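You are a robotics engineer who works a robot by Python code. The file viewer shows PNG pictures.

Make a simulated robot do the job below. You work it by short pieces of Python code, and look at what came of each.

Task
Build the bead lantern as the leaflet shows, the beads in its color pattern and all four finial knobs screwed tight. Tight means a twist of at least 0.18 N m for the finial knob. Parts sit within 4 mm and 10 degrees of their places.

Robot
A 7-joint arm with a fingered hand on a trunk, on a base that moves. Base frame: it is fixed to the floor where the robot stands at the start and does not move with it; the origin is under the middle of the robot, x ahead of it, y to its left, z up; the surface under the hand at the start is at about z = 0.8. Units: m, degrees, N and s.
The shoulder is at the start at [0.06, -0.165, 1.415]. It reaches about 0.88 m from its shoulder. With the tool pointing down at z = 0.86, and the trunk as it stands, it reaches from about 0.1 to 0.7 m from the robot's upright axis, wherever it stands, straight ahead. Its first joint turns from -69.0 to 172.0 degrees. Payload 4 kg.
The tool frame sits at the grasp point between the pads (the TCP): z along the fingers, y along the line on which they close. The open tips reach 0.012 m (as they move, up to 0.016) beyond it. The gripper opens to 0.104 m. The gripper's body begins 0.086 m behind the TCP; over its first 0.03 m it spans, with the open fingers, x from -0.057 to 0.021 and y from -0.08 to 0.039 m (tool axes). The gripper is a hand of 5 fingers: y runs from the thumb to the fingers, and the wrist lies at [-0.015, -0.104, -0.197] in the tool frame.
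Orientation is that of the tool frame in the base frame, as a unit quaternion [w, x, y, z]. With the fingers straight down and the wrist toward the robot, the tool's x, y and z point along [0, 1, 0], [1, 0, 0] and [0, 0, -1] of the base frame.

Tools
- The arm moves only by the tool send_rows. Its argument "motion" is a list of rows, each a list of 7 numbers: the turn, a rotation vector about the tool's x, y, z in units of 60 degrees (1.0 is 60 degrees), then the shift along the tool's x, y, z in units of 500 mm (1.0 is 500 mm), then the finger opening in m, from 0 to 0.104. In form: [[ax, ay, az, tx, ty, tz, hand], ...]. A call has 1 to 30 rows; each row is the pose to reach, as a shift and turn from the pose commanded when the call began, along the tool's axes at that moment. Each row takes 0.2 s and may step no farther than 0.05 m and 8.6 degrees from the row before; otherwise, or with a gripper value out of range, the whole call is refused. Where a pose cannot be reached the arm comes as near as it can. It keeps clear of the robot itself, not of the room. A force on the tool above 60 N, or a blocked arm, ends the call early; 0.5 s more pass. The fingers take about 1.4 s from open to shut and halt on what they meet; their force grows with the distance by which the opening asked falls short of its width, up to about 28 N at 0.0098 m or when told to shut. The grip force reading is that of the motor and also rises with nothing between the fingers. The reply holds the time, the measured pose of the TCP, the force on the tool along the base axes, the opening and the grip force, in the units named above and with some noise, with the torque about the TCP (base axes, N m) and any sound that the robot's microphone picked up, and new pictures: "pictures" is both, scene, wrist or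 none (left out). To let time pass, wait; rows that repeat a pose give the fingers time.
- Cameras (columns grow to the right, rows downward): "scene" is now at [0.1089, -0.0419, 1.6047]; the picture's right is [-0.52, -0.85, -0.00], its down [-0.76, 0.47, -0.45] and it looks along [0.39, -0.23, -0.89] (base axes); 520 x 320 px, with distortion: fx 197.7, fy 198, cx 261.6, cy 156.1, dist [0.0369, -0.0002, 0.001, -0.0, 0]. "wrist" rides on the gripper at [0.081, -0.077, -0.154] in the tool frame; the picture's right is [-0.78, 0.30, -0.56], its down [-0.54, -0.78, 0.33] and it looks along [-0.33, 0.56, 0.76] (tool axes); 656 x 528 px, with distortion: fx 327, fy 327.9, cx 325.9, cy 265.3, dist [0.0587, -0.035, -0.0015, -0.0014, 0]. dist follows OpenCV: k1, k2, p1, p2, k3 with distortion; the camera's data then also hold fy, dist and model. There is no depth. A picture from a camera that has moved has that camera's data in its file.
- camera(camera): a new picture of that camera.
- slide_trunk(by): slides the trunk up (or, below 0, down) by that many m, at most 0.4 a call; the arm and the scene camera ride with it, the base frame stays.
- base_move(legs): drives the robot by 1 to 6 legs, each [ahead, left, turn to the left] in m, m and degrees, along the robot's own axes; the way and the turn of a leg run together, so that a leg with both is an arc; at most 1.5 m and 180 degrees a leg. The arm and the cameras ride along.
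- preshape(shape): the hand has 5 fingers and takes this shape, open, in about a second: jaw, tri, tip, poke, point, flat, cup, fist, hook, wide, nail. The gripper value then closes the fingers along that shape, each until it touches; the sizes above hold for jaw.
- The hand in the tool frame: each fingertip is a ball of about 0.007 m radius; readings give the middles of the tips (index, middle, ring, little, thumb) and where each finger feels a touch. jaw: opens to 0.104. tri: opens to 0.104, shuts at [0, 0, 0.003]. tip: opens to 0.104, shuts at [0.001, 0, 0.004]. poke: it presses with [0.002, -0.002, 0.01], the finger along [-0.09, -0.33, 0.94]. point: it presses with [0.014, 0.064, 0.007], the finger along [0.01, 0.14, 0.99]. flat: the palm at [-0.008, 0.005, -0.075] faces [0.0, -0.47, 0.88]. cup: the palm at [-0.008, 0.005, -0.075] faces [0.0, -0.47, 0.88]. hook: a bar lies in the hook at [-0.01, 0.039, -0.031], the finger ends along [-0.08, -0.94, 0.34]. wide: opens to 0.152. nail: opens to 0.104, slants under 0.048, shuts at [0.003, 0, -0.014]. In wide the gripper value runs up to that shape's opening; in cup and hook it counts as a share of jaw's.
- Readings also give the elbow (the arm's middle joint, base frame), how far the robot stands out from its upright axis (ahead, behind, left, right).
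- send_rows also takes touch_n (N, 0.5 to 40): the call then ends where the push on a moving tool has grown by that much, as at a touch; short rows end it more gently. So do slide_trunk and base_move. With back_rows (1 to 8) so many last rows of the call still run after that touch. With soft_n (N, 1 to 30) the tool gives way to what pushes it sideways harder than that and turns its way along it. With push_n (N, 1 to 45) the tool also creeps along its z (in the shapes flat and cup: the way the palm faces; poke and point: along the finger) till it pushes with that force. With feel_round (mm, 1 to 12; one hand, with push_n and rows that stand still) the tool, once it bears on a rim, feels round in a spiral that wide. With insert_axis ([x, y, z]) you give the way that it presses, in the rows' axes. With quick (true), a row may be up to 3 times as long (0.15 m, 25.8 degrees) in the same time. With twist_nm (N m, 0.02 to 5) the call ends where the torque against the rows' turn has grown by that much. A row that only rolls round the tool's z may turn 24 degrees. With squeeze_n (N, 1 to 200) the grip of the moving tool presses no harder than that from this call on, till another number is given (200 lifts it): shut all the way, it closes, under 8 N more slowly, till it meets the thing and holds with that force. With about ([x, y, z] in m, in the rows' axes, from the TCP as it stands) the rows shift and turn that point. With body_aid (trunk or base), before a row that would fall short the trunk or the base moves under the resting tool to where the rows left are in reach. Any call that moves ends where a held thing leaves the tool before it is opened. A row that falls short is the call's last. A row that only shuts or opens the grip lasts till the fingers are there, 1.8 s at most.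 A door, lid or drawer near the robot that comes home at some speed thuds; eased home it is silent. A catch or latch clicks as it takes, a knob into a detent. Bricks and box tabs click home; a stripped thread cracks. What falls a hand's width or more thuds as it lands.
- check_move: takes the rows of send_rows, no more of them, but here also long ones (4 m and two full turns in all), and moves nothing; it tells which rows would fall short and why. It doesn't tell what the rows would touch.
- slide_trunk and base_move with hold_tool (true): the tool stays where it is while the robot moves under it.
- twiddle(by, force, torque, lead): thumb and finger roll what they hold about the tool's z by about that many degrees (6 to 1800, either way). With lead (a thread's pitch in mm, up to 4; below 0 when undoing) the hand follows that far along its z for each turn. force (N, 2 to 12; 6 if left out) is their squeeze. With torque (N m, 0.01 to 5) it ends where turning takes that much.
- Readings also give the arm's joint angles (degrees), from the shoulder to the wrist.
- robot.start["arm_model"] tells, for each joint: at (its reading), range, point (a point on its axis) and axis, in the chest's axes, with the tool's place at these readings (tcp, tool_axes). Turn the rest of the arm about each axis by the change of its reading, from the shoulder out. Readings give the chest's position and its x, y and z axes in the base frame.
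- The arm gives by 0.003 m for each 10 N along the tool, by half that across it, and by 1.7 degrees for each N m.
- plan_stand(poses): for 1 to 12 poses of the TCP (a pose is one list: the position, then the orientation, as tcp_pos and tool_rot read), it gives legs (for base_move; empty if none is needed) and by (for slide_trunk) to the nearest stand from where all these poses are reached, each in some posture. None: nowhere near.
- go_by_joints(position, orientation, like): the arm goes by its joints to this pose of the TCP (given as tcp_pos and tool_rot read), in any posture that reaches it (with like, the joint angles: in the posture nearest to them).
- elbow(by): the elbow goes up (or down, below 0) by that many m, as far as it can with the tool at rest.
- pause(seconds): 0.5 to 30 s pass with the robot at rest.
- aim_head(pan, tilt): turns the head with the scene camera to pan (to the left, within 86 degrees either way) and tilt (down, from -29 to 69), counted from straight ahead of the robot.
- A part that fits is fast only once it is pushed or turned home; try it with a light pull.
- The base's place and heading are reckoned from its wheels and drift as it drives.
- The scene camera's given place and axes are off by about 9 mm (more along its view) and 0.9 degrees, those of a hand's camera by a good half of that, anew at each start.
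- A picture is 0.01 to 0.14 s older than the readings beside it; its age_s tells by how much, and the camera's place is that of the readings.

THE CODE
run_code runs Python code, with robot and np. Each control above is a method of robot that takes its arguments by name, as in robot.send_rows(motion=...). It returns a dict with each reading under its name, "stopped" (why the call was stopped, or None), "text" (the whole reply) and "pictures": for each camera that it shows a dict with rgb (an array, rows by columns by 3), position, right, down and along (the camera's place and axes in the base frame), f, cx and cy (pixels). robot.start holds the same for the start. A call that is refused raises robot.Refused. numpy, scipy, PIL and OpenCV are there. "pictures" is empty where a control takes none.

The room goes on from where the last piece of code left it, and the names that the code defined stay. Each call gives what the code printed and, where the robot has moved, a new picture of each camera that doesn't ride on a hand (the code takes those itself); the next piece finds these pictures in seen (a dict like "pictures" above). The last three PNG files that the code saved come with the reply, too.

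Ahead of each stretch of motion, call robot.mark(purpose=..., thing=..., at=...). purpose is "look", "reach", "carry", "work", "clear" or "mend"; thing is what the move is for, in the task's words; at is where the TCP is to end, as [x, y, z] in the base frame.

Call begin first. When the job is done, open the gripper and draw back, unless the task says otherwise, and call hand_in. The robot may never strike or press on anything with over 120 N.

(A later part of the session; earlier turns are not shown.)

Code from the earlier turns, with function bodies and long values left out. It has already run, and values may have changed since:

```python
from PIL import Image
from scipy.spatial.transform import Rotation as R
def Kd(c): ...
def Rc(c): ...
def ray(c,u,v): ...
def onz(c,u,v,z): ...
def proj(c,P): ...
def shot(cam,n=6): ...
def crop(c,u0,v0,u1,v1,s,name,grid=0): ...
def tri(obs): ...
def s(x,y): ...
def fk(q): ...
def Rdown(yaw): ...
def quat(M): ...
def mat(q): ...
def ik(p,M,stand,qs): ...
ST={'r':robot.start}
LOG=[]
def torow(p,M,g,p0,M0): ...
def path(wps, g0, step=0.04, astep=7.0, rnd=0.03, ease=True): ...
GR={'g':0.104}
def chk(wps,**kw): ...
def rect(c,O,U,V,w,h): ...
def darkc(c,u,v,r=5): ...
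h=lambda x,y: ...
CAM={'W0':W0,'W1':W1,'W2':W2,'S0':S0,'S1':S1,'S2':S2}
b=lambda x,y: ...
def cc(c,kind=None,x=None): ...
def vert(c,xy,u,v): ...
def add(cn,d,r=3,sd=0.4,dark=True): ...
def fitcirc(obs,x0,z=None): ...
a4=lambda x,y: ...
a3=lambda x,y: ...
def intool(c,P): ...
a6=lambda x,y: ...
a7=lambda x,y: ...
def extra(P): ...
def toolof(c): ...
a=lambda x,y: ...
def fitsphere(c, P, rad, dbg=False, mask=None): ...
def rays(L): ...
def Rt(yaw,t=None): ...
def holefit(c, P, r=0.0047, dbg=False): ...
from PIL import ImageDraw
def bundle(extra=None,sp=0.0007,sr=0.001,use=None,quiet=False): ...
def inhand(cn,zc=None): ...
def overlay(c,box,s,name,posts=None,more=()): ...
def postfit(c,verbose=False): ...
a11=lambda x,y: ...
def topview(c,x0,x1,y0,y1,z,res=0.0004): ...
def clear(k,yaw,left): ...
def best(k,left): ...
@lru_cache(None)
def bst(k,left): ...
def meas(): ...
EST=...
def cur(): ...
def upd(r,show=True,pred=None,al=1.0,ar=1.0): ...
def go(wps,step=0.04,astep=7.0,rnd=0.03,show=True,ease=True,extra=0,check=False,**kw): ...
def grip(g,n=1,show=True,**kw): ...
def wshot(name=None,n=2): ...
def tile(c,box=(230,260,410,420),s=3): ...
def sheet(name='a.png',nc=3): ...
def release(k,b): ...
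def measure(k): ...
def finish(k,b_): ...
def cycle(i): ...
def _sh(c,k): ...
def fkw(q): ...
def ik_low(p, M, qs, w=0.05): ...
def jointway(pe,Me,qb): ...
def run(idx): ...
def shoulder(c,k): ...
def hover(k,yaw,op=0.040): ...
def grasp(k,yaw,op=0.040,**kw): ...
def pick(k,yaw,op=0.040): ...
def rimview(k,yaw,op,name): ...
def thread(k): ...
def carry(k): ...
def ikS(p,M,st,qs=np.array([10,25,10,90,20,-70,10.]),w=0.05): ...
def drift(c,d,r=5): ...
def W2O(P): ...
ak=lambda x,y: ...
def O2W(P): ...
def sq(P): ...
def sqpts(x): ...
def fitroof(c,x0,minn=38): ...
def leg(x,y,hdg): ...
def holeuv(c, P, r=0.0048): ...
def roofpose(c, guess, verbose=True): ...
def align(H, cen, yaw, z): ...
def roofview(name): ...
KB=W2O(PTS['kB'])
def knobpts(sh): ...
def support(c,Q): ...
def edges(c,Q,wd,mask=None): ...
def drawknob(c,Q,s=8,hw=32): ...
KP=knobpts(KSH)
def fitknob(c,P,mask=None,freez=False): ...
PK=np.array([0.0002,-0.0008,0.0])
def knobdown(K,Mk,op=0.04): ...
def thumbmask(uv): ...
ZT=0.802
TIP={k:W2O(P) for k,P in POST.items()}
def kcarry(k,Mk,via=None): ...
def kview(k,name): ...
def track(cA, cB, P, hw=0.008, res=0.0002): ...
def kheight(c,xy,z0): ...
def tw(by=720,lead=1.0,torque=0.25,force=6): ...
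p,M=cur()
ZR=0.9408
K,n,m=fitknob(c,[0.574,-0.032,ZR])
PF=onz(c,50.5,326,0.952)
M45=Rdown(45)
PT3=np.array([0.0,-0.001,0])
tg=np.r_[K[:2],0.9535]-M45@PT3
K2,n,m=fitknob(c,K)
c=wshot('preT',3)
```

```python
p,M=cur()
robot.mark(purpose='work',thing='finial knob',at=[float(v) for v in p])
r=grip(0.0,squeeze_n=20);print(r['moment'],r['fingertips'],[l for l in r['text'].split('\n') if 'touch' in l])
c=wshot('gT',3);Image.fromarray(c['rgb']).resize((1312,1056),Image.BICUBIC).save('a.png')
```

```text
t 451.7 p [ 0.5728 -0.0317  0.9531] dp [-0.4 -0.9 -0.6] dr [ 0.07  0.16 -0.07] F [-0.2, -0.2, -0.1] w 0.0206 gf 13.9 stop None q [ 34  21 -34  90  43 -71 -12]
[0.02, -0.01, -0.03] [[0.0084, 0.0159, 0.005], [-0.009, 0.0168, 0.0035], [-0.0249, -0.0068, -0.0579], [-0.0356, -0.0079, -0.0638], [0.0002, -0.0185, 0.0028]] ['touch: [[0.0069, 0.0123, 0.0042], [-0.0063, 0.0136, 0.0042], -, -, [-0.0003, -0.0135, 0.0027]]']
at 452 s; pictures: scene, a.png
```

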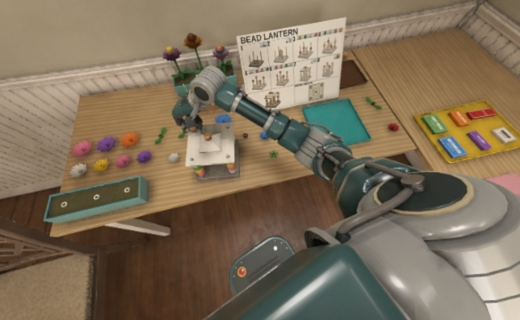

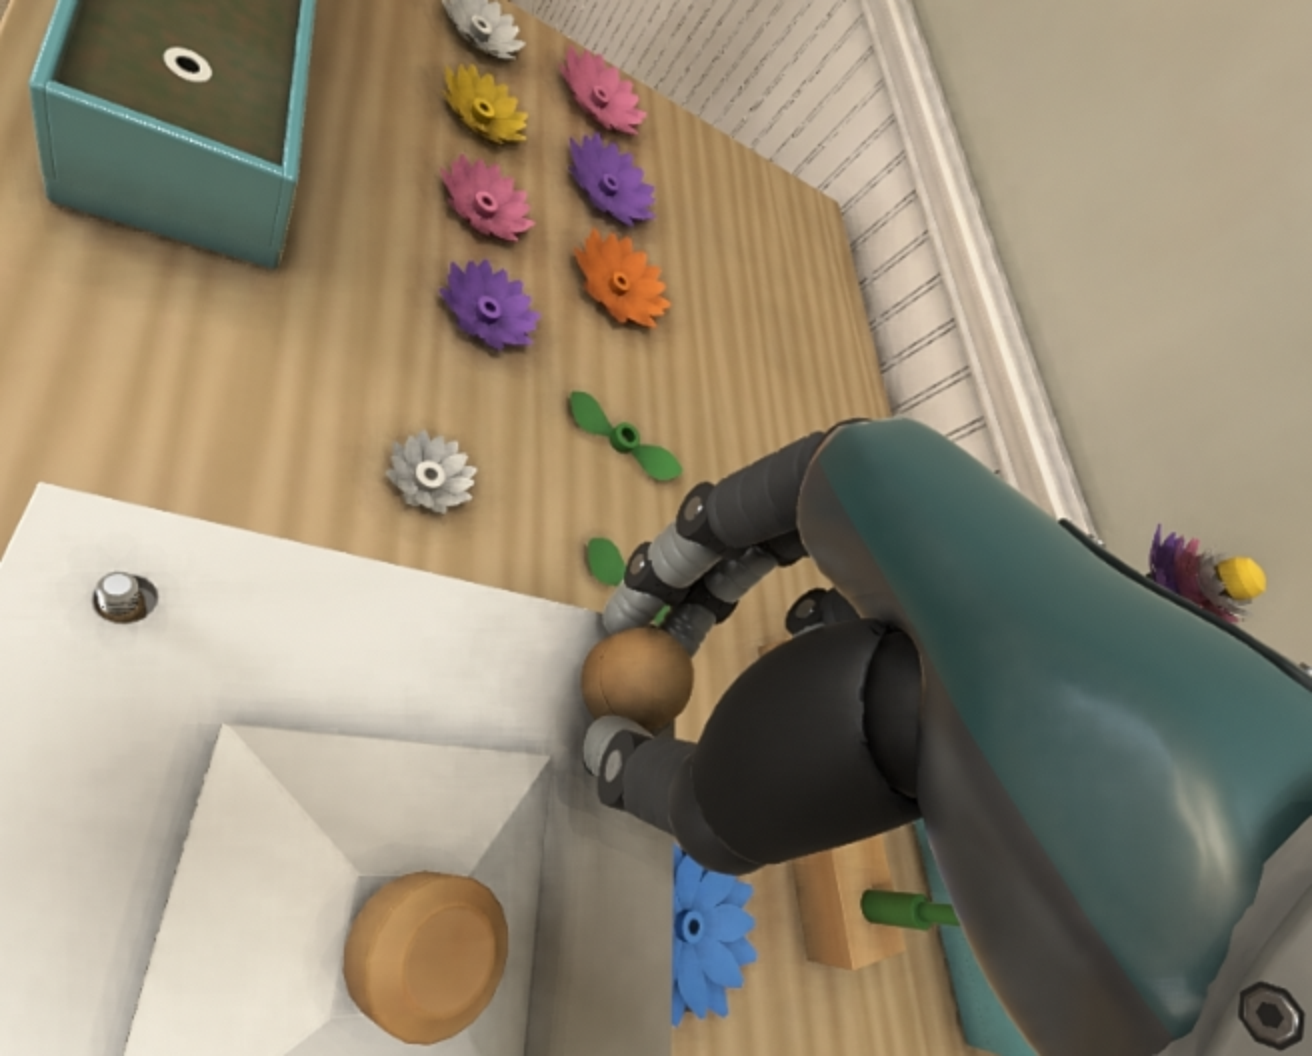

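```python
def twist(deg,step=2.0,nm=0.26,dz=0.0,**kw):
    n=int(np.ceil(abs(deg)/step));p,M=cur()
    rows=[[0,0,float(deg*(i+1)/n/60),0,0,float(dz*(i+1)/n/0.5),0.0] for i in range(n)]
    r=robot.send_rows(motion=rows,twist_nm=nm,**kw)
    upd(r,True,(p+M[:,2]*dz,M@R.from_euler('z',deg,degrees=True).as_matrix()),al=0.35,ar=1.0 if r['stopped'] else 0.35)
    M2=cur()[1];print('turned',np.round(np.degrees(R.from_matrix(M.T@M2).as_rotvec()),1),'moment',r['moment'],r['stopped'],r['fingertips'][0],r['fingertips'][1],r['fingertips'][4]);return r
r=twist(16,2.0,0.26)
c=cc(wshot('t1',3));Image.fromarray(c['rgb']).resize((1312,1056),Image.BICUBIC).save('a.png')
print(r['text'])
```

```text
t 453.8 p [ 0.572  -0.0311  0.9527] dp [-2.1  1.9 -1.3] dr [-0.24 -0.2  -0.24] F [-1.8, 0.3, -2.6] w 0.0171 gf 19.9 stop None q [ 31  19 -33  95  29 -73   6]
turned [-0.1 -0.1 15.9] moment [0.05, 0.02, 0.21] None [0.0098, 0.0132, 0.0037] [-0.0072, 0.0168, 0.0028] [-0.003, -0.0187, 0.0026]
clock: 453.8
tcp_pos: [0.5703, -0.0289, 0.9517]
tool_rot: [0.002, 0.506, 0.863, 0.001]
ft_force: [-1.8, 0.3, -2.6]
moment: [0.05, 0.02, 0.21]
grip_width: 0.0171
gripper_force: 19.9
shape: tri
fingertips: [[0.0098, 0.0132, 0.0037], [-0.0072, 0.0168, 0.0028], [-0.0252, -0.0045, -0.0663], [-0.0373, -0.0057, -0.072], [-0.003, -0.0187, 0.0026]]
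touch: [[0.0063, 0.0111, 0.0042], [-0.0073, 0.0131, 0.003], -, -, [-0.0029, -0.0137, 0.0018]]
joint angles: [31.0, 18.6, -33.1, 94.6, 28.9, -73.3, 5.9]
elbow: [0.2283, -0.2613, 1.0582]
joints allow a turn about the tool's z of: [120.0, -130.0]
trunk travel left (down, up): [-0.821, 0.089]
robot x, y, heading: [-0.0167, -0.0013, 0.4]
stands out: [0.643, 0.24, 0.24, 0.34]
chest position: [-0.0122, -0.0009, 1.3263]
chest axes: [[1.0, 0.0029, -0.0025], [-0.0029, 1.0, 0.0016], [0.0025, -0.0016, 1.0]]
head pan, tilt: [-31.6, 63.0]
at 454 s; pictures: scene, a.png
```

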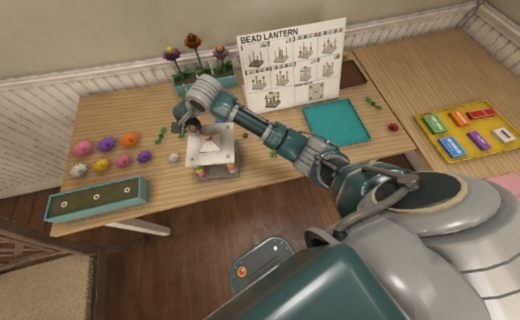

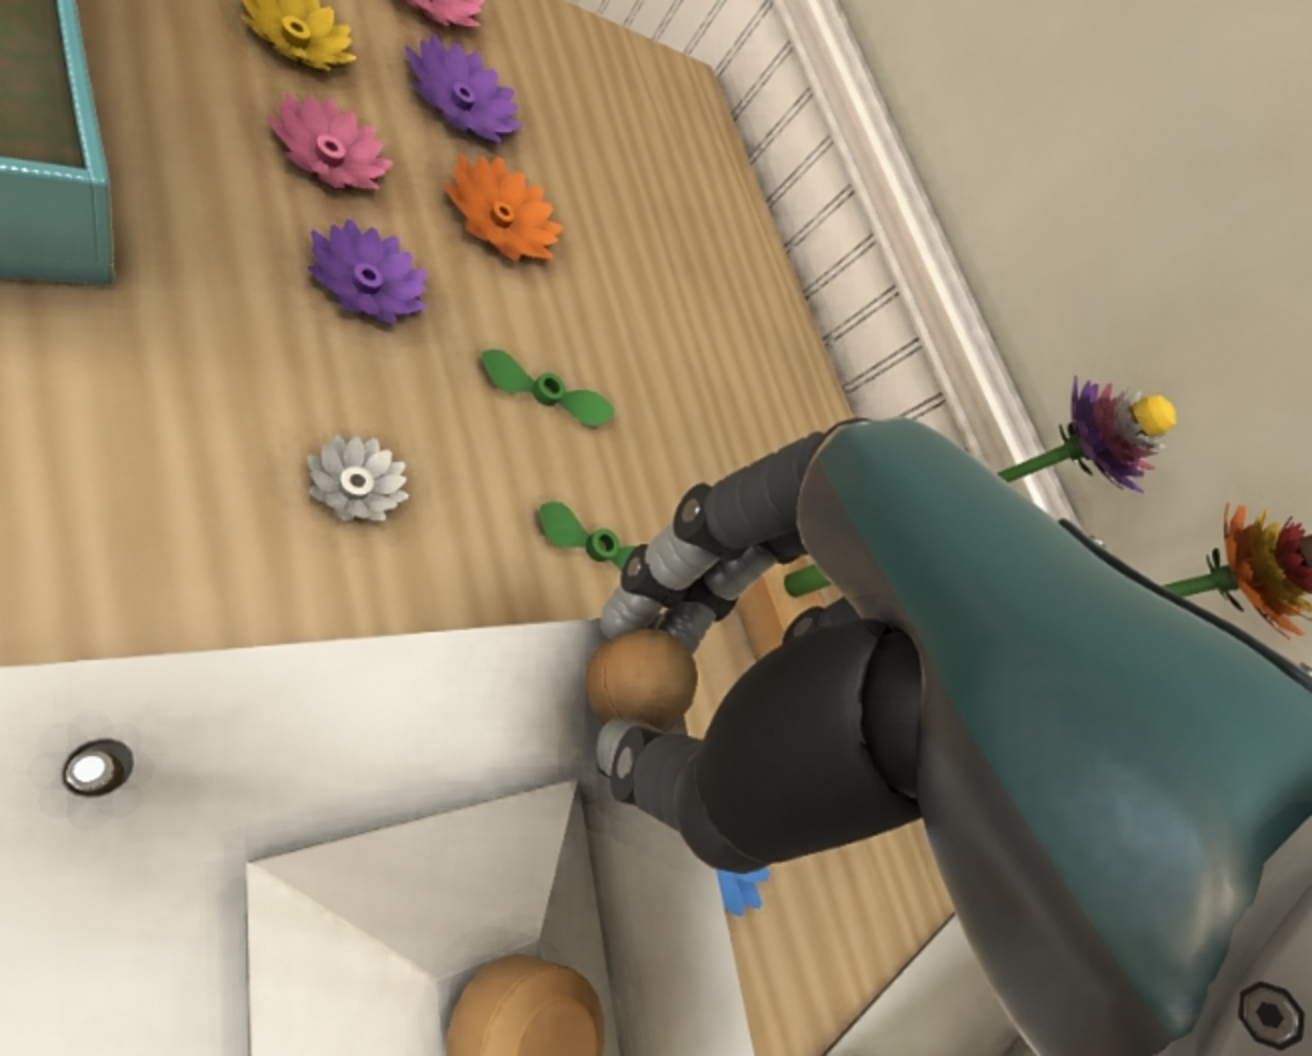

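```python
r=robot.camera(camera='wrist');print(r['text'][:600]);print(r.keys())
```

```text
taken
dict_keys(['stopped', 'text', 'taken', 'pictures'])
at 454 s; pictures: none, as the robot has not moved
```

```python
r=twist(4,2.0,0.12)
ms=[r['moment']]
for i in range(2):
    r=robot.pause(seconds=0.5);ms.append(r['moment']);upd(r,al=0.3,ar=0.2)
print(ms,r['fingertips'])
c=cc(wshot('t2',3));Image.fromarray(c['rgb']).resize((1312,1056),Image.BICUBIC).save('a.png')
```

```text
t 454.6 p [ 0.5717 -0.0305  0.9526] dp [-0.8  1.7 -0.2] dr [-0.18  0.19 -0.49] F [-1.2, 0.2, -1.5] w 0.0173 gf 19.8 stop None q [ 30  18 -33  95  26 -74  10]
turned [-0.1  0.1  3.8] moment [0.02, 0.01, 0.24] None [0.008, 0.0148, 0.0044] [-0.0091, 0.0168, 0.0034] [-0.0012, -0.0187, 0.0022]
t 455.1 p [ 0.5758 -0.0287  0.9551] dp [4.  1.7 2.5] dr [-0.41 -0.17  0.2 ] F [6.1, 3.9, 0.0] w 0.0145 gf 19.9 stop None q [ 31  18 -33  95  26 -74  10]
t 455.8 p [ 0.5758 -0.029   0.9551] dp [ 0.1 -1.   0.2] dr [-0.3  -0.15  0.37] F [7.1, 3.2, -0.4] w 0.008 gf 20.4 stop None q [ 31  18 -33  95  25 -74  10]
[[0.02, 0.01, 0.24], [0.02, -0.04, 0.03], [0.05, -0.05, 0.07]] [[0.0082, 0.0095, 0.0034], [-0.0084, 0.0127, 0.0032], [-0.0252, -0.0045, -0.0663], [-0.0373, -0.0057, -0.072], [0.009, 0.0011, -0.0017]]
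at 456 s; pictures: scene, a.png
```

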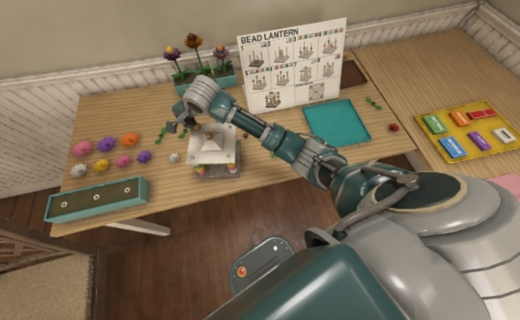

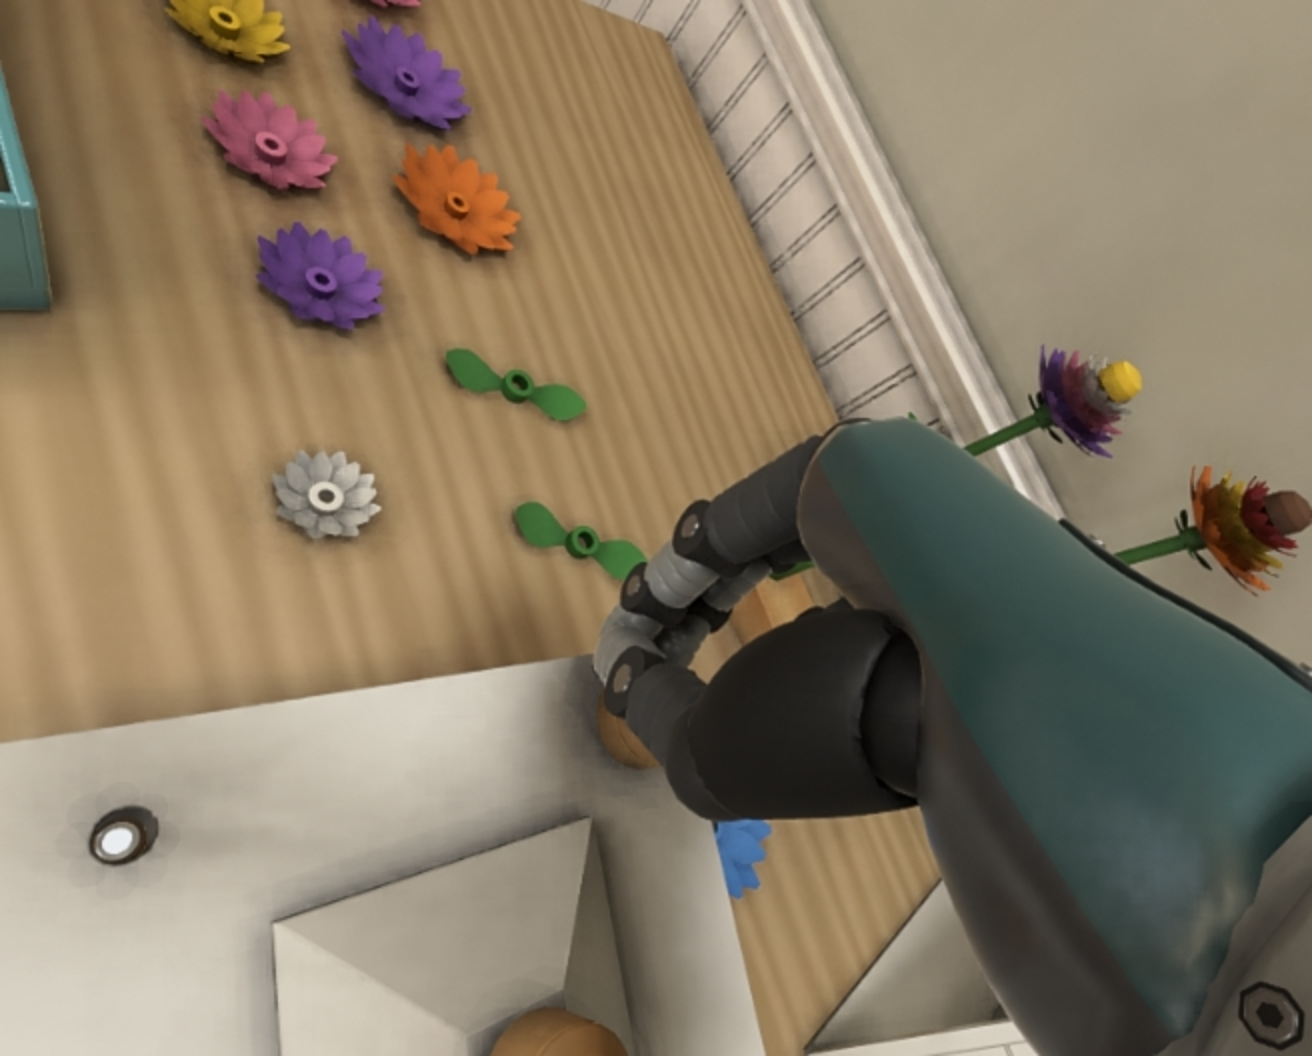

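```python
print(LOG[-1]['text'].split('touch:')[1].split('\n')[0] if 'touch:' in LOG[-1]['text'] else 'no touch')
p,M=cur()
robot.mark(purpose='mend',thing='finial knob',at=[float(p[0]),float(p[1]),1.0])
q1=p+M[:,1]*0.003+[0,0,0.005];q2=p+M[:,1]*0.004+[0,0,0.025]
r=go([(q1,M,0.0),(q2,M,0.0),(q2+[0,0,0.025],M,0.03)],step=0.008,rnd=0.002,check=True,squeeze_n=5)
c=cc(wshot('t3',4));Image.fromarray(c['rgb']).resize((1312,1056),Image.BICUBIC).save('a.png')
print(r['fingertips'])
```

```text
[-, [-0.0093, 0.0078, 0.0039], -, -, -]
t 457.9 p [ 0.5782 -0.0278  1.0049] dp [-3.3 -1.3 -0.7] dr [ 0.28 -0.26  0.29] F [0.0, -1.1, 0.1] w 0.0279 gf 0.1 stop None q [ 35  17 -32  98  27 -82  12]
[[0.0091, 0.0228, 0.0043], [-0.0089, 0.0224, 0.0042], [-0.0246, -0.0066, -0.0551], [-0.0362, -0.0077, -0.0618], [0.0003, -0.0233, 0.0032]]
at 458 s; pictures: scene, a.png
```

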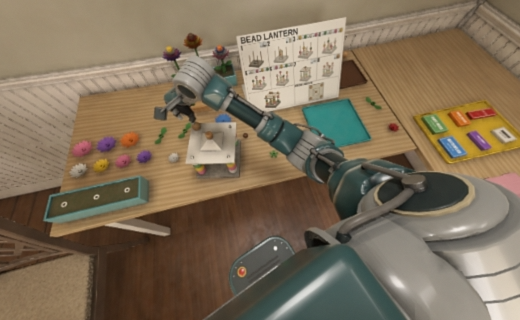

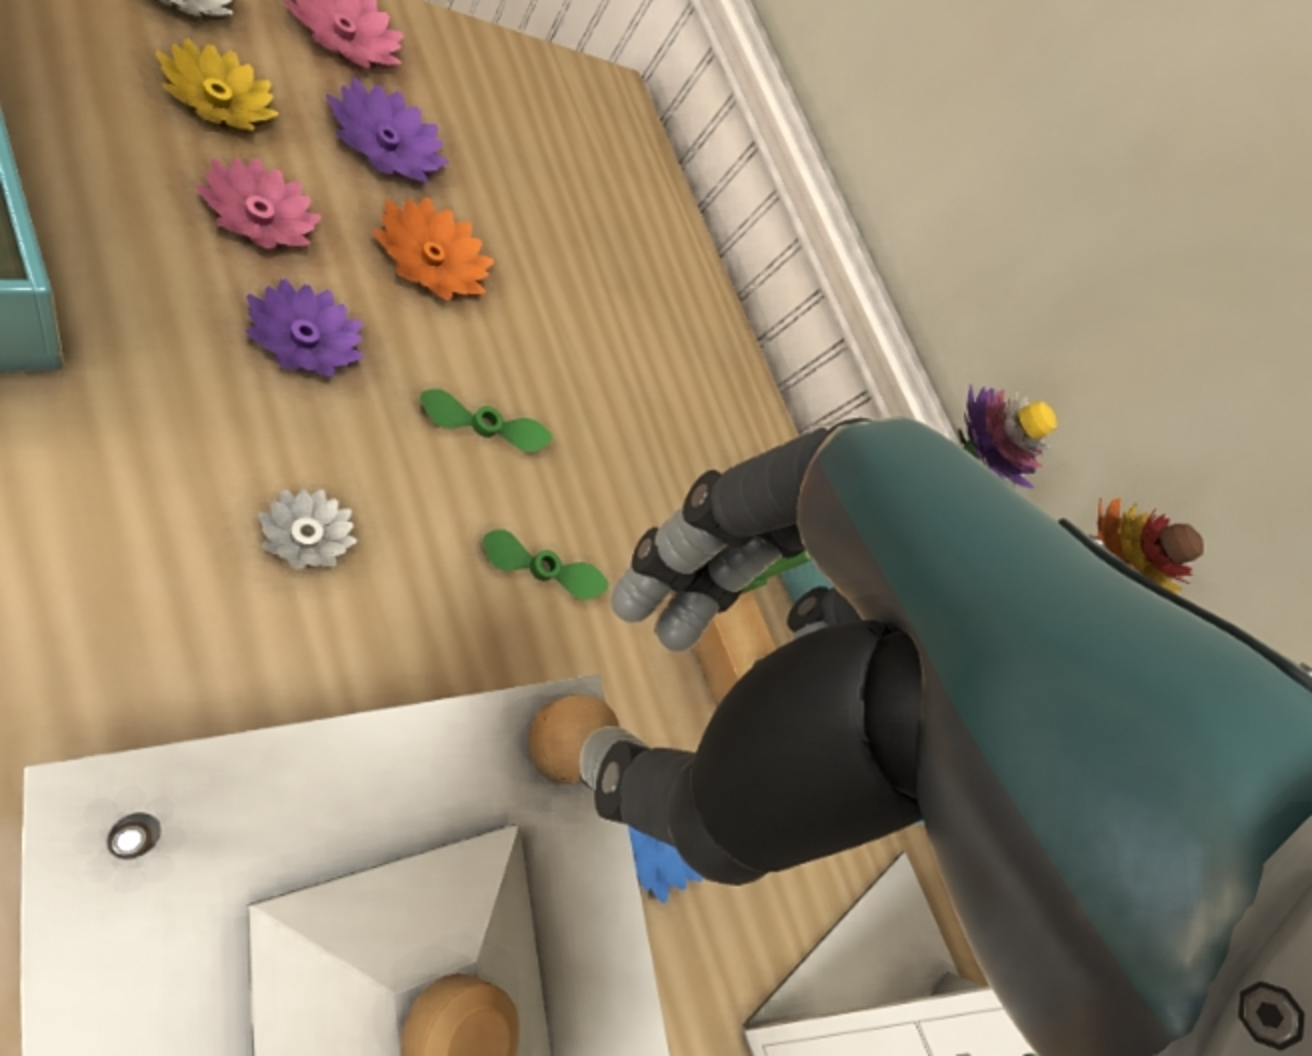

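```python
c=cc(CAM['t3'])
print('FL stud top',onz(c,*h(129,839),0.952))
print('corner FL',onz(c,*h(25,768),ZR),'corner BL',onz(c,*h(601,676),ZR))
K,n,m=fitknob(c,[0.5665,-0.0278,ZR],lambda uv:uv[:,0]<290 if np.ndim(uv)>1 else uv[0]<290) if False else (None,0,0)
crop(c,0,320,330,460,5,'a.png')
c0=cc(CAM['preT'])
print('before: FL stud top',onz(c0,*h(117,587),0.952),'corner FL',onz(c0,*h(38,484),ZR))
print(TIP,KB,PK,ST['KT'])
```

```text
FL stud top [0.4765 0.0167 0.952 ]
corner FL [0.4701 0.0437 0.9408] corner BL [ 0.6049 -0.0345  0.9408]
before: FL stud top [0.4686 0.0194 0.952 ] corner FL [0.4607 0.0461 0.9408]
{'FL': array([0.4797, 0.0187, 0.952 ]), 'BL': array([ 0.5813, -0.037 ,  0.952 ]), 'BR': array([ 0.5258, -0.1385,  0.952 ]), 'FR': array([ 0.4246, -0.083 ,  0.952 ])} [ 0.3504 -0.3774  0.8106] [ 0.0002 -0.0008  0.    ] [ 0.0008 -0.0004  0.0114]
at 458 s; pictures: a.png
```

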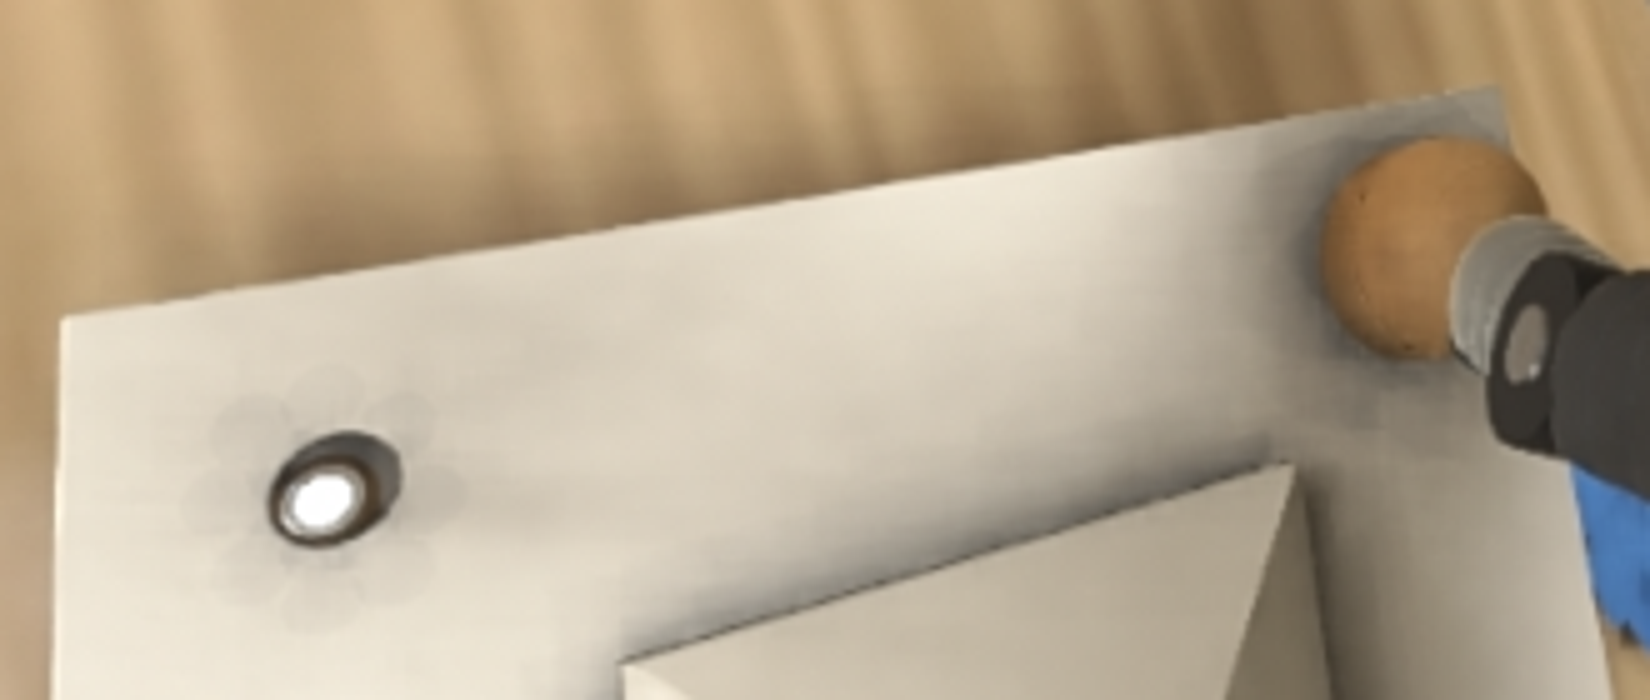

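```python
L={'preT':[(430,473),(488,307),(620,281),(625,437)],'t1':[(357,480),(368,275),(504,212),(549,387)],'t2':[(325,495),(321,278),(457,203),(516,383)],'t3':[(307,529),(306,330),(434,251),(488,420)]}
for k,l in L.items():
    c=cc(CAM[k]);print(k,[np.round(onz(c,*darkc(c,*h(*uv),3),0.812)[:2],4) for uv in l],np.round(CAM[k]['tool'][0],4))
for k,uv in {'preT':(117,587),'t1':(88,768),'t2':(117,841),'t3':(129,839)}.items():
    c=cc(CAM[k]);print(k,onz(c,*h(*uv),0.952))
print(ST['r']['tcp_pos'],cur()[0])
```

```text
preT [array([0.5935, 0.0902]), array([0.6574, 0.1868]), array([0.7652, 0.2133]), array([0.722 , 0.1017])] [ 0.5729 -0.0314  0.9533]
t1 [array([0.5929, 0.0904]), array([0.6571, 0.1861]), array([0.7641, 0.2122]), array([0.7207, 0.1013])] [ 0.572  -0.0311  0.9527]
t2 [array([0.5911, 0.0908]), array([0.654, 0.187]), array([0.7603, 0.214 ]), array([0.7185, 0.1035])] [ 0.5758 -0.029   0.9551]
t3 [array([0.595, 0.093]), array([0.6593, 0.1902]), array([0.7674, 0.2179]), array([0.7253, 0.1046])] [ 0.5782 -0.0278  1.0049]
preT [0.4686 0.0194 0.952 ]
t1 [0.4687 0.0195 0.952 ]
t2 [0.4733 0.0157 0.952 ]
t3 [0.4765 0.0167 0.952 ]
[0.5755, -0.0298, 1.0047] [ 0.5782 -0.0278  1.0049]
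at 458 s; pictures: none, as the robot has not moved
```

```python
EST['p']=np.array([0.576,-0.030,1.0047])
TIP['FL']=np.array([0.4742,0.0145,0.952])
a_=np.radians(-30.1);e1=np.array([np.cos(a_),np.sin(a_),0]);e2=np.array([np.sin(a_),-np.cos(a_),0])
TIP['BL']=TIP['FL']+0.1157*e1;TIP['FR']=TIP['FL']+0.1157*e2;TIP['BR']=TIP['BL']+0.1157*e2;print(TIP)
st=(-0.0167,-0.0013,0.4,1.326)
for yw in (-30,-15,0,15):
    print(yw,ikS([0.3506,-0.379,0.814],Rdown(yw),st),ikS([0.3506,-0.379,0.868],Rdown(yw),st))
for yw in (-20,0,16,45): print(yw,ikS(TIP['FL']+[0,0,0.003],Rdown(yw),st))
```

```text
{'FL': array([0.4742, 0.0145, 0.952 ]), 'BL': array([ 0.5743, -0.0435,  0.952 ]), 'BR': array([ 0.5163, -0.1436,  0.952 ]), 'FR': array([ 0.4162, -0.0856,  0.952 ])}
-30 (array([-26,  28,  12, 109,   9, -55,  37]), np.float64(0.0), array([-0.0653, -0.326 ,  1.0496])) (array([-26,  28,  17, 117,  13, -64,  34]), np.float64(0.0), array([-0.0675, -0.3288,  1.0522]))
-15 (array([-27,  29,  15, 107,  24, -49,  14]), np.float64(0.0), array([-0.0698, -0.3316,  1.0549])) (array([-27,  29,  21, 115,  27, -58,  13]), np.float64(0.0), array([-0.073 , -0.3336,  1.0575]))
0 (array([-26,  30,  18, 103,  41, -48, -11]), np.float64(0.0), array([-0.066 , -0.3365,  1.0565])) (array([-27,  30,  24, 112,  42, -57,  -9]), np.float64(0.0), array([-0.0694, -0.3376,  1.0586]))
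15 (array([-23,  30,  21,  99,  56, -54, -36]), np.float64(0.0), array([-0.0533, -0.3374,  1.0523])) (array([-24,  30,  27, 107,  55, -62, -31]), np.float64(0.0), array([-0.0563, -0.339 ,  1.0544]))
-20 (array([  23,    7,  -44,  108,  -12, -102,   60]), np.float64(0.0), array([ 0.1874, -0.1904,  1.019 ]))
0 (array([ 32,  21, -55, 112,   8, -91,  58]), np.float64(0.0), array([ 0.2232, -0.2696,  1.0581]))
16 (array([ 29,  24, -49, 113,  15, -82,  40]), np.float64(0.0), array([ 0.209 , -0.2831,  1.0548]))
45 (array([ 28,  26, -43, 109,  37, -73,   5]), np.float64(0.0), array([ 0.205 , -0.2973,  1.0592]))
at 458 s; pictures: none, as the robot has not moved
```

```python
Mk=Rdown(-10);tg=np.array([0.3506,-0.379,0.868])
robot.mark(purpose='reach',thing='finial knob',at=[0.3506,-0.379,0.814])
r=go([([0.572,-0.06,1.04],Rdown(21),0.035),([0.47,-0.24,1.0],Rdown(5),0.06),(tg+[0.008,0.01,0.04],Rdown(-8),0.09),(tg,Mk,0.1)],step=0.042,astep=7.5,rnd=0.04,check=True,squeeze_n=8)
r=robot.preshape(shape='tip');GR['g']=0.104;upd(r,al=0.4,ar=0.35)
c=cc(wshot('hB',4));Image.fromarray(c['rgb']).resize((1312,1056),Image.BICUBIC).save('a.png')
K,n,m=fitknob(c,[0.3506,-0.379,ZT]);print(K,n,m,intool(c,K));Image.fromarray(drawknob(c,KP+K)).save('b.png')
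```

```text
t 461.4 p [ 0.35   -0.3773  0.8686] dp [-0.9  2.4  0.9] dr [ 0.24 -0.24 -0.07] F [0.8, -0.3, -0.9] w 0.0961 gf 0.0 stop None q [-31  37  17 116  30 -54  16]
t 462.3 p [ 0.3499 -0.377   0.8687] dp [-0.3  0.7  0.3] dr [ 0.16 -0.16 -0.05] F [-0.2, 0.3, -0.7] w 0.0962 gf 0.0 stop None q [-31  37  17 116  30 -54  16]
[ 0.3507 -0.3764  0.802 ] 45 60 [0.0009 0.0009 0.0667]
at 466 s; pictures: scene, a.png, b.png
```

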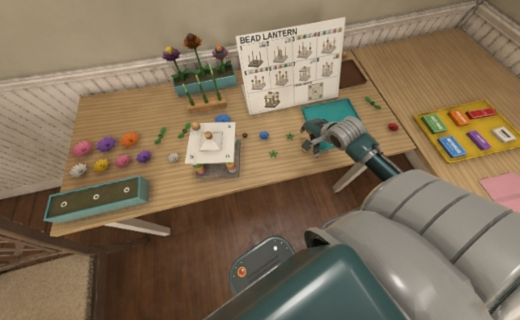

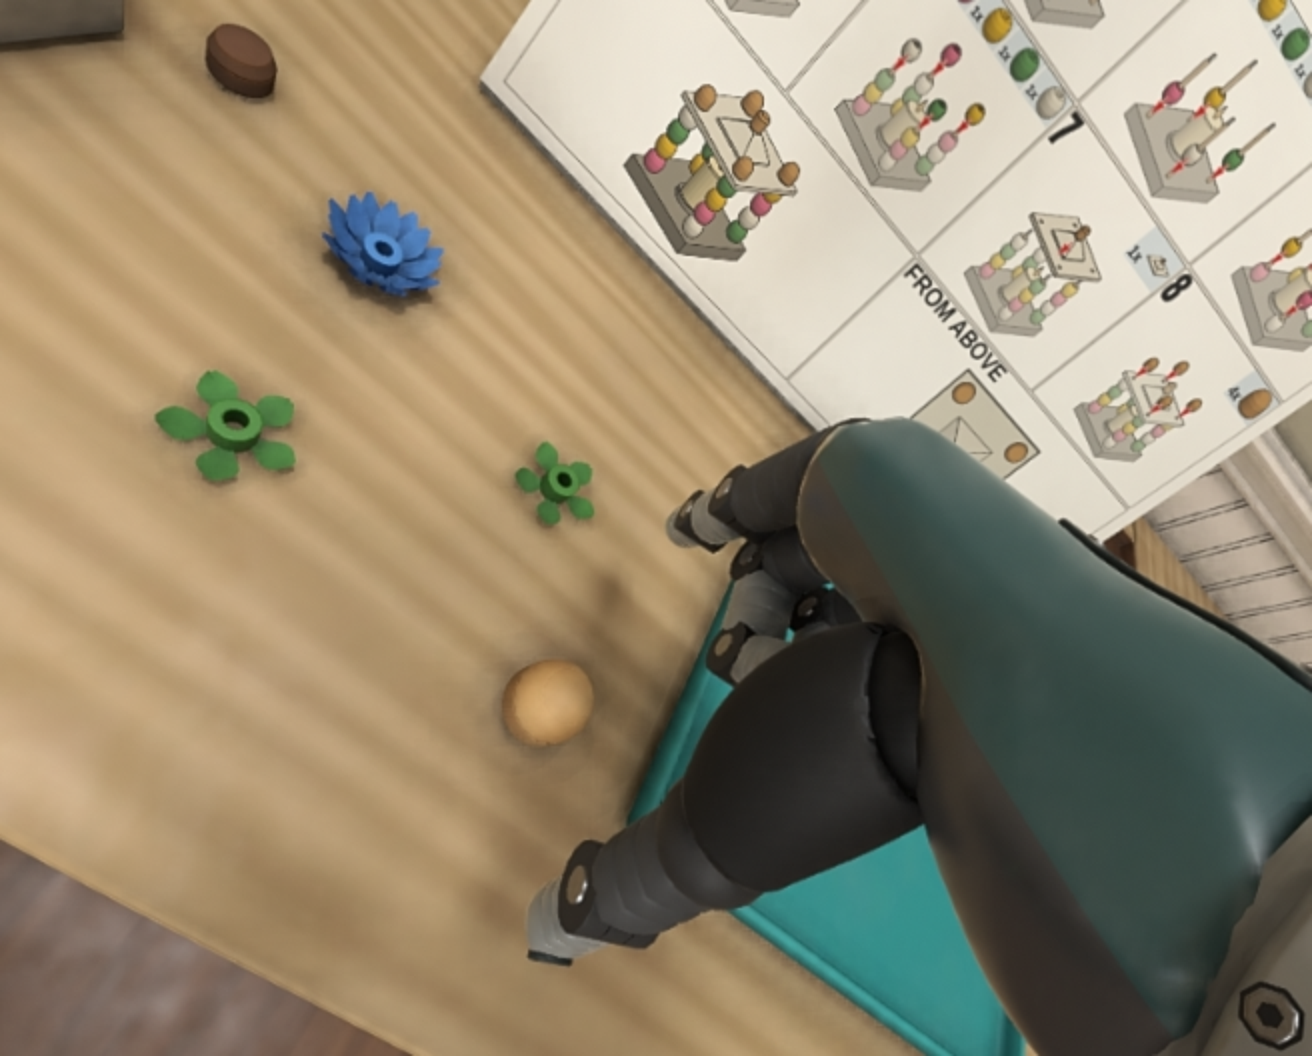

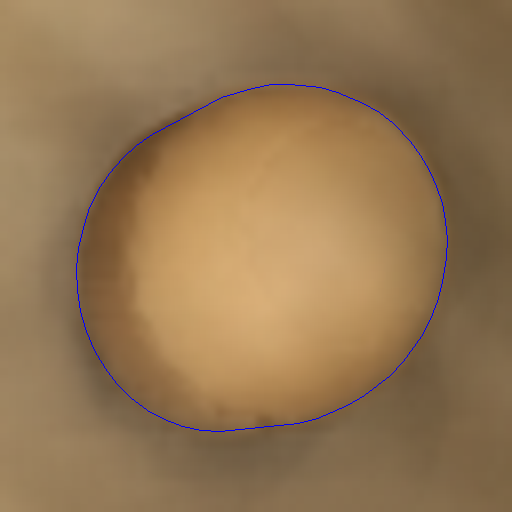

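```python
r=knobdown(K,Mk)
c=cc(wshot('dB',4));p,M=cur();K2,n,m=fitknob(c,[K[0],K[1],ZT],thumbmask);print(K2,n,m,intool(c,K2),r['fingertips'])
K3,n,m=fitknob(c,K2,thumbmask,freez=True);print(K3,n,m,intool(c,K3))
Image.fromarray(drawknob(c,KP+K2,s=10,hw=45)).save('a.png')
```

```text
t 469.2 p [ 0.3522 -0.3767  0.8208] dp [ 2.   0.2 -0.7] dr [-0.17 -0.12  0.09] F [-0.2, 0.6, -0.1] w 0.0445 gf 3.0 stop None q [-29  34  13 108  28 -47  14]
t 471.5 p [ 0.3511 -0.3764  0.8137] dp [-1.1  0.3 -7.1] dr [-0.1  -0.09  0.05] F [0.1, 0.1, 0.3] w 0.04 gf 0.1 stop None q [-28  34  12 107  27 -46  14]
[ 0.3505 -0.3763  0.802 ] 26 35 [-0.     -0.0006  0.0117] [[0.0003, 0.0274, 0.0046], [-0.0094, -0.0035, -0.0476], [-0.025, -0.007, -0.0545], [-0.0376, -0.0081, -0.0618], [0.0001, -0.0276, 0.0032]]
[ 0.3508 -0.3771  0.8004] 23 34 [-0.0007 -0.0002  0.0133]
at 472 s; pictures: scene, a.png
```

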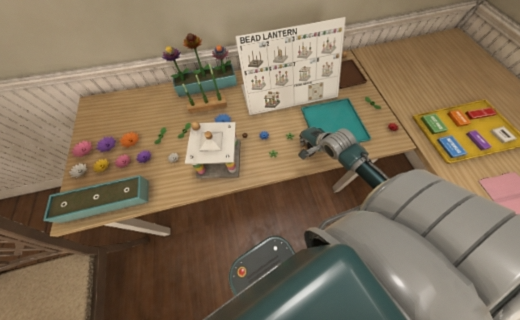

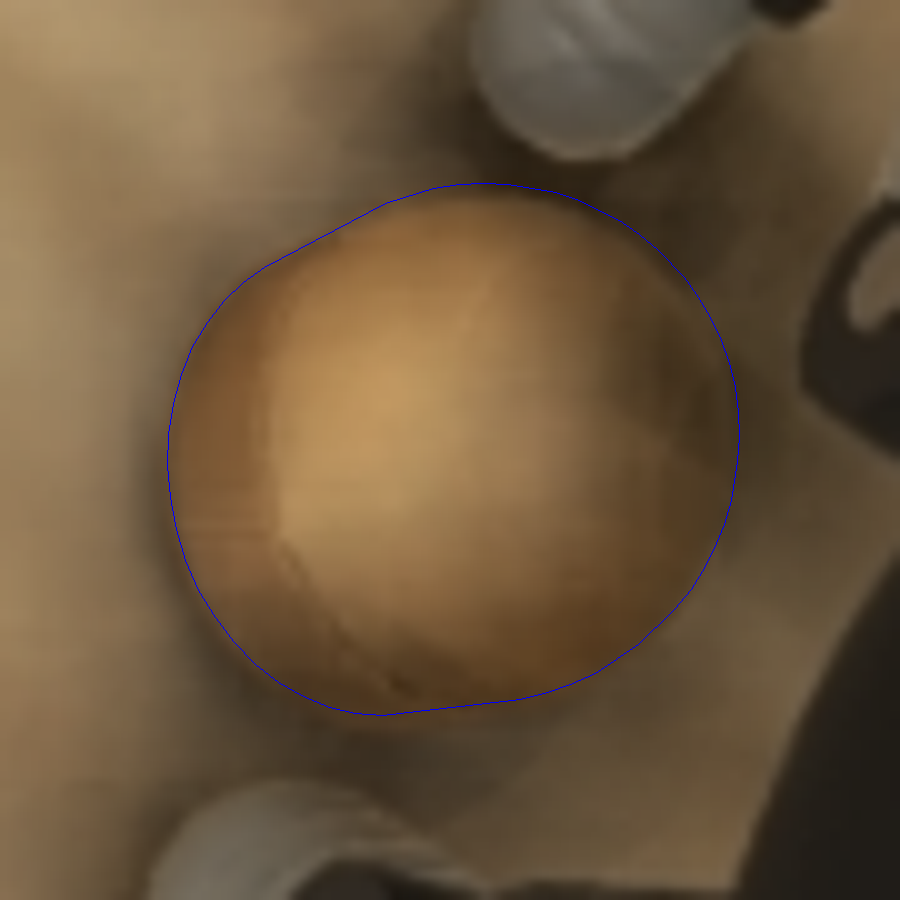

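```python
r=grip(0.0,squeeze_n=8);print(r['fingertips'][0],r['fingertips'][4])
assert 0.018<r['grip_width']<0.028
Mk=Rdown(16);p,M=cur()
kcarry('FL',Mk,via=[(p+[0,0,0.07],M,0),([0.385,-0.24,1.0],Rdown(2),0),([0.44,-0.05,1.02],Rdown(13),0)])
c,K=kview('FL','vB')
Image.fromarray(c['rgb']).resize((1312,1056),Image.BICUBIC).save('b.png')
```

```text
t 473.0 p [ 0.3511 -0.3765  0.8137] dp [ 0.  -0.2  0. ] dr [ 0.01 -0.01  0.  ] F [0.0, 0.4, 0.9] w 0.0233 gf 8.5 stop None q [-28  34  12 107  27 -46  14]
[-0.0001, 0.0178, 0.0036] [-0.0003, -0.0198, 0.0031]
t 476.9 p [0.4765 0.0128 0.9883] dp [ 2.4 -1.5 -1.5] dr [ 0.   0.3 -0.1] F [-0.7, 0.5, -0.1] w 0.0233 gf 7.8 stop None q [ 24  15 -38 116  11 -90  28]
knob [0.4755 0.0128 0.977 ] 19 34 [ 0.0002 -0.001   0.0114]
at 477 s; pictures: scene, a.png, b.png
```

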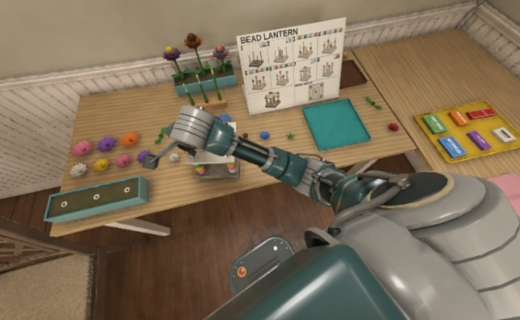

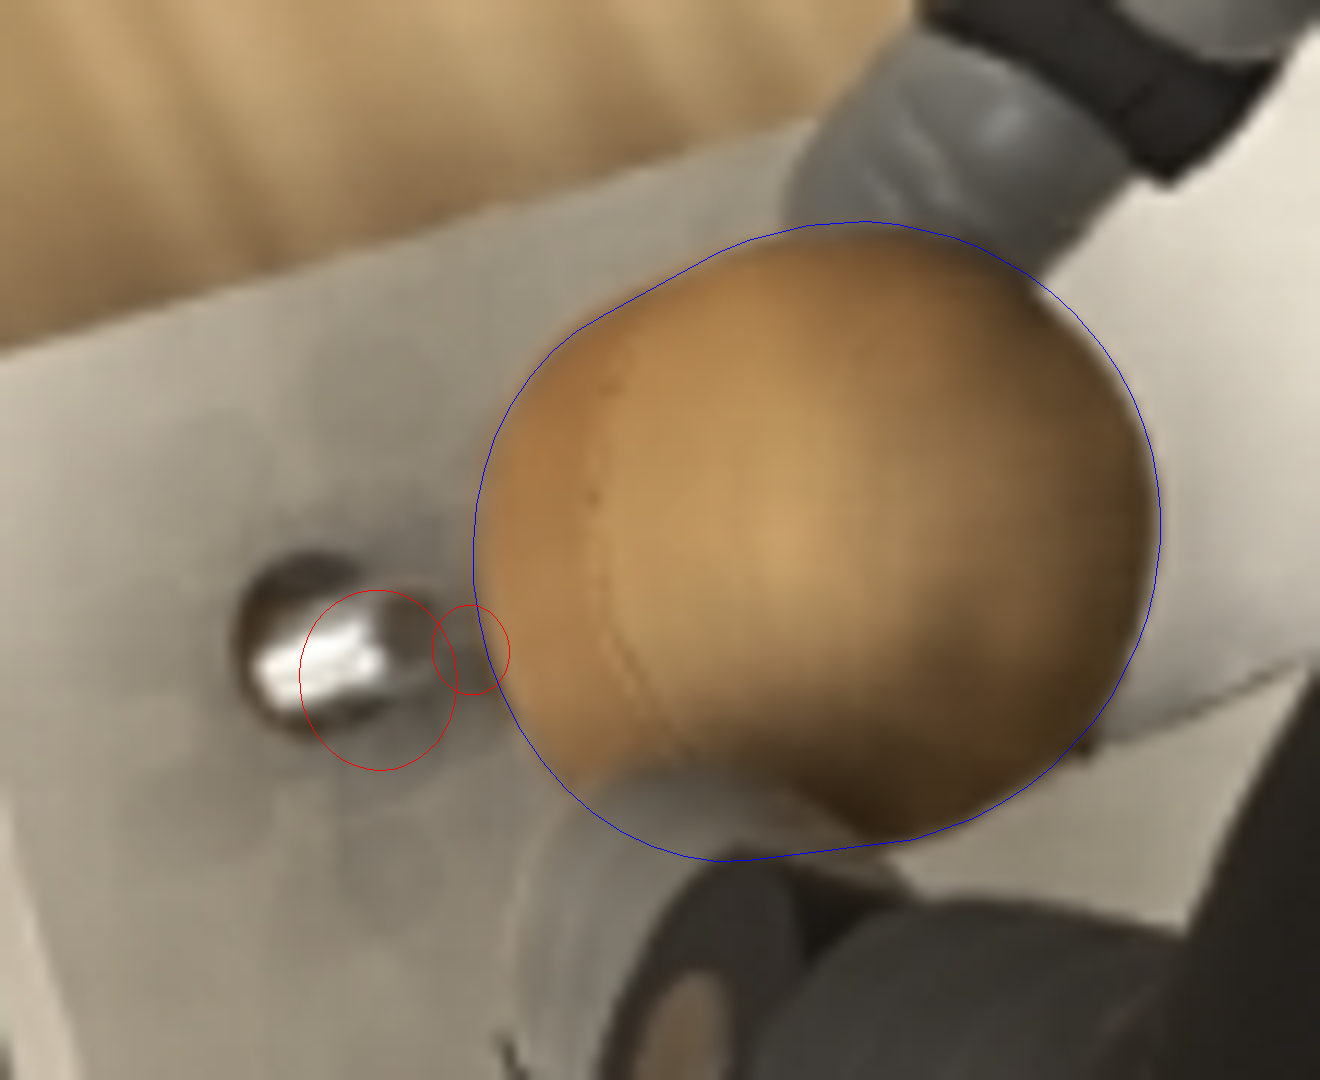

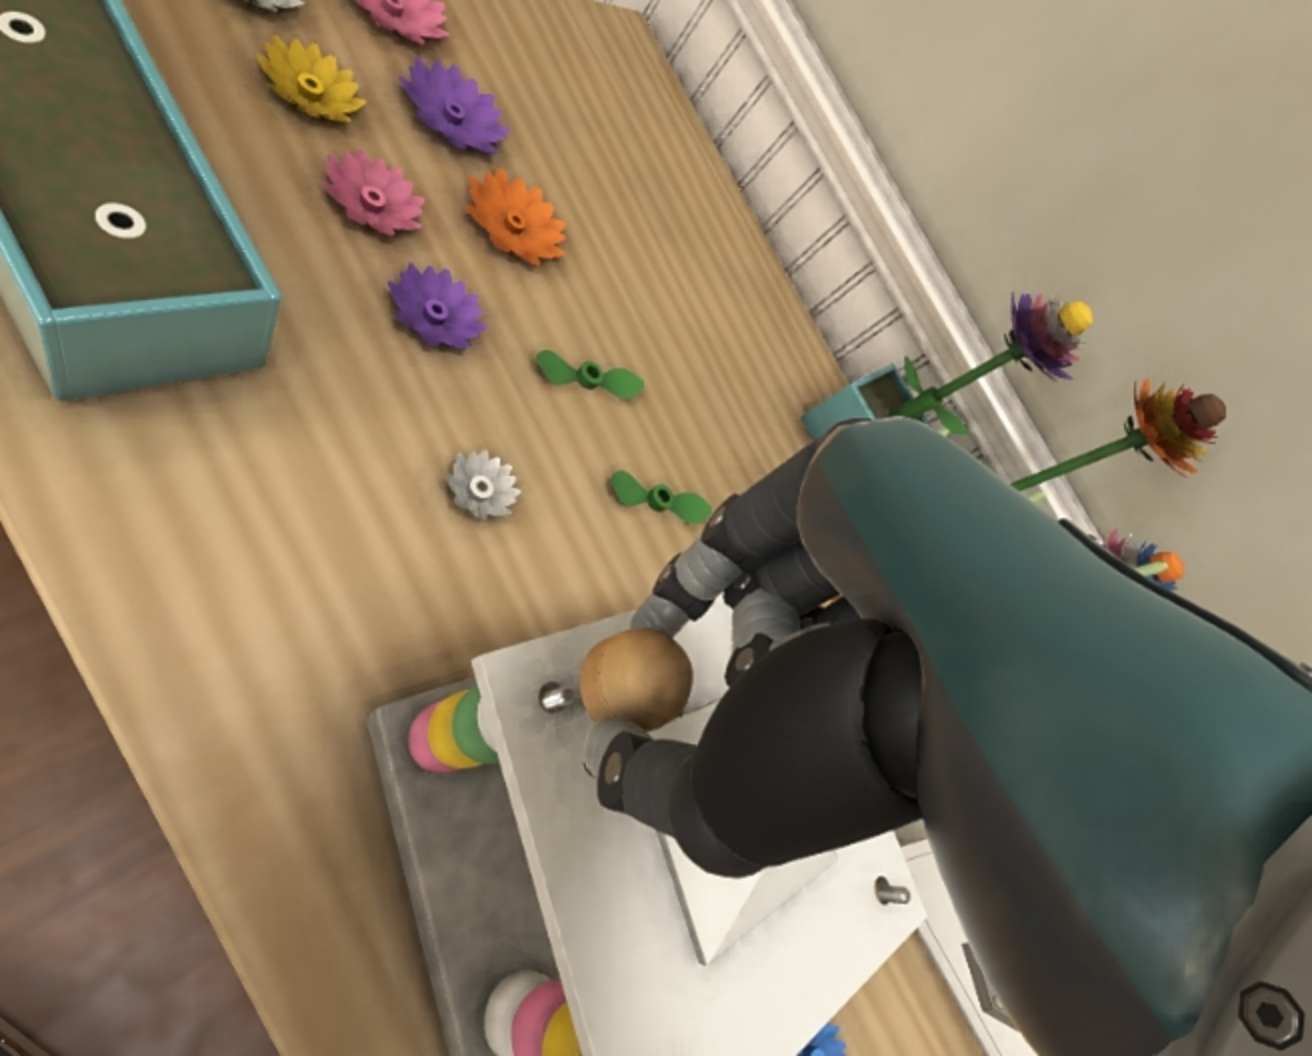

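```python
def studview(c,K,S0=None,u0=262,v0=334,W=40,H=30,S=32,name='a.png'):
    g=c['rgb'][v0:v0+H,u0:u0+W].astype(float);g=np.clip((g-30)/(150-30),0,1)**0.8*255
    im=Image.fromarray(g.astype(np.uint8)).resize((W*S,H*S),Image.BICUBIC);d=ImageDraw.Draw(im)
    th=np.linspace(0,2*np.pi,40);D=np.stack([np.cos(th),np.sin(th),0*th],1);L=lambda uv,col:d.line([((a_-u0+.5)*S,(b_-v0+.5)*S) for a_,b_ in uv],fill=col)
    L(proj(c,np.r_[K[:2],0.952]+D*0.0023),(255,0,0))
    if S0 is not None:
        L(proj(c,np.r_[S0[:2],0.952]+D*0.0025),(0,255,0));L(proj(c,np.r_[S0[:2],0.9408]+D*0.003),(0,255,0));L(proj(c,np.r_[S0[:2],0.9408]+D*0.005),(0,255,255))
    im.save(name)
kv=lambda x,y:(250+x/12-.5,295+y/12-.5)
S0=onz(c,*kv(402,635),0.952);print(S0,S0-K,onz(c,*kv(315,645),0.9408))
studview(c,K,S0)
```

```text
[0.4734 0.0163 0.952 ] [-0.0021  0.0035 -0.025 ] [0.4746 0.0167 0.9408]
at 477 s; pictures: a.png
```

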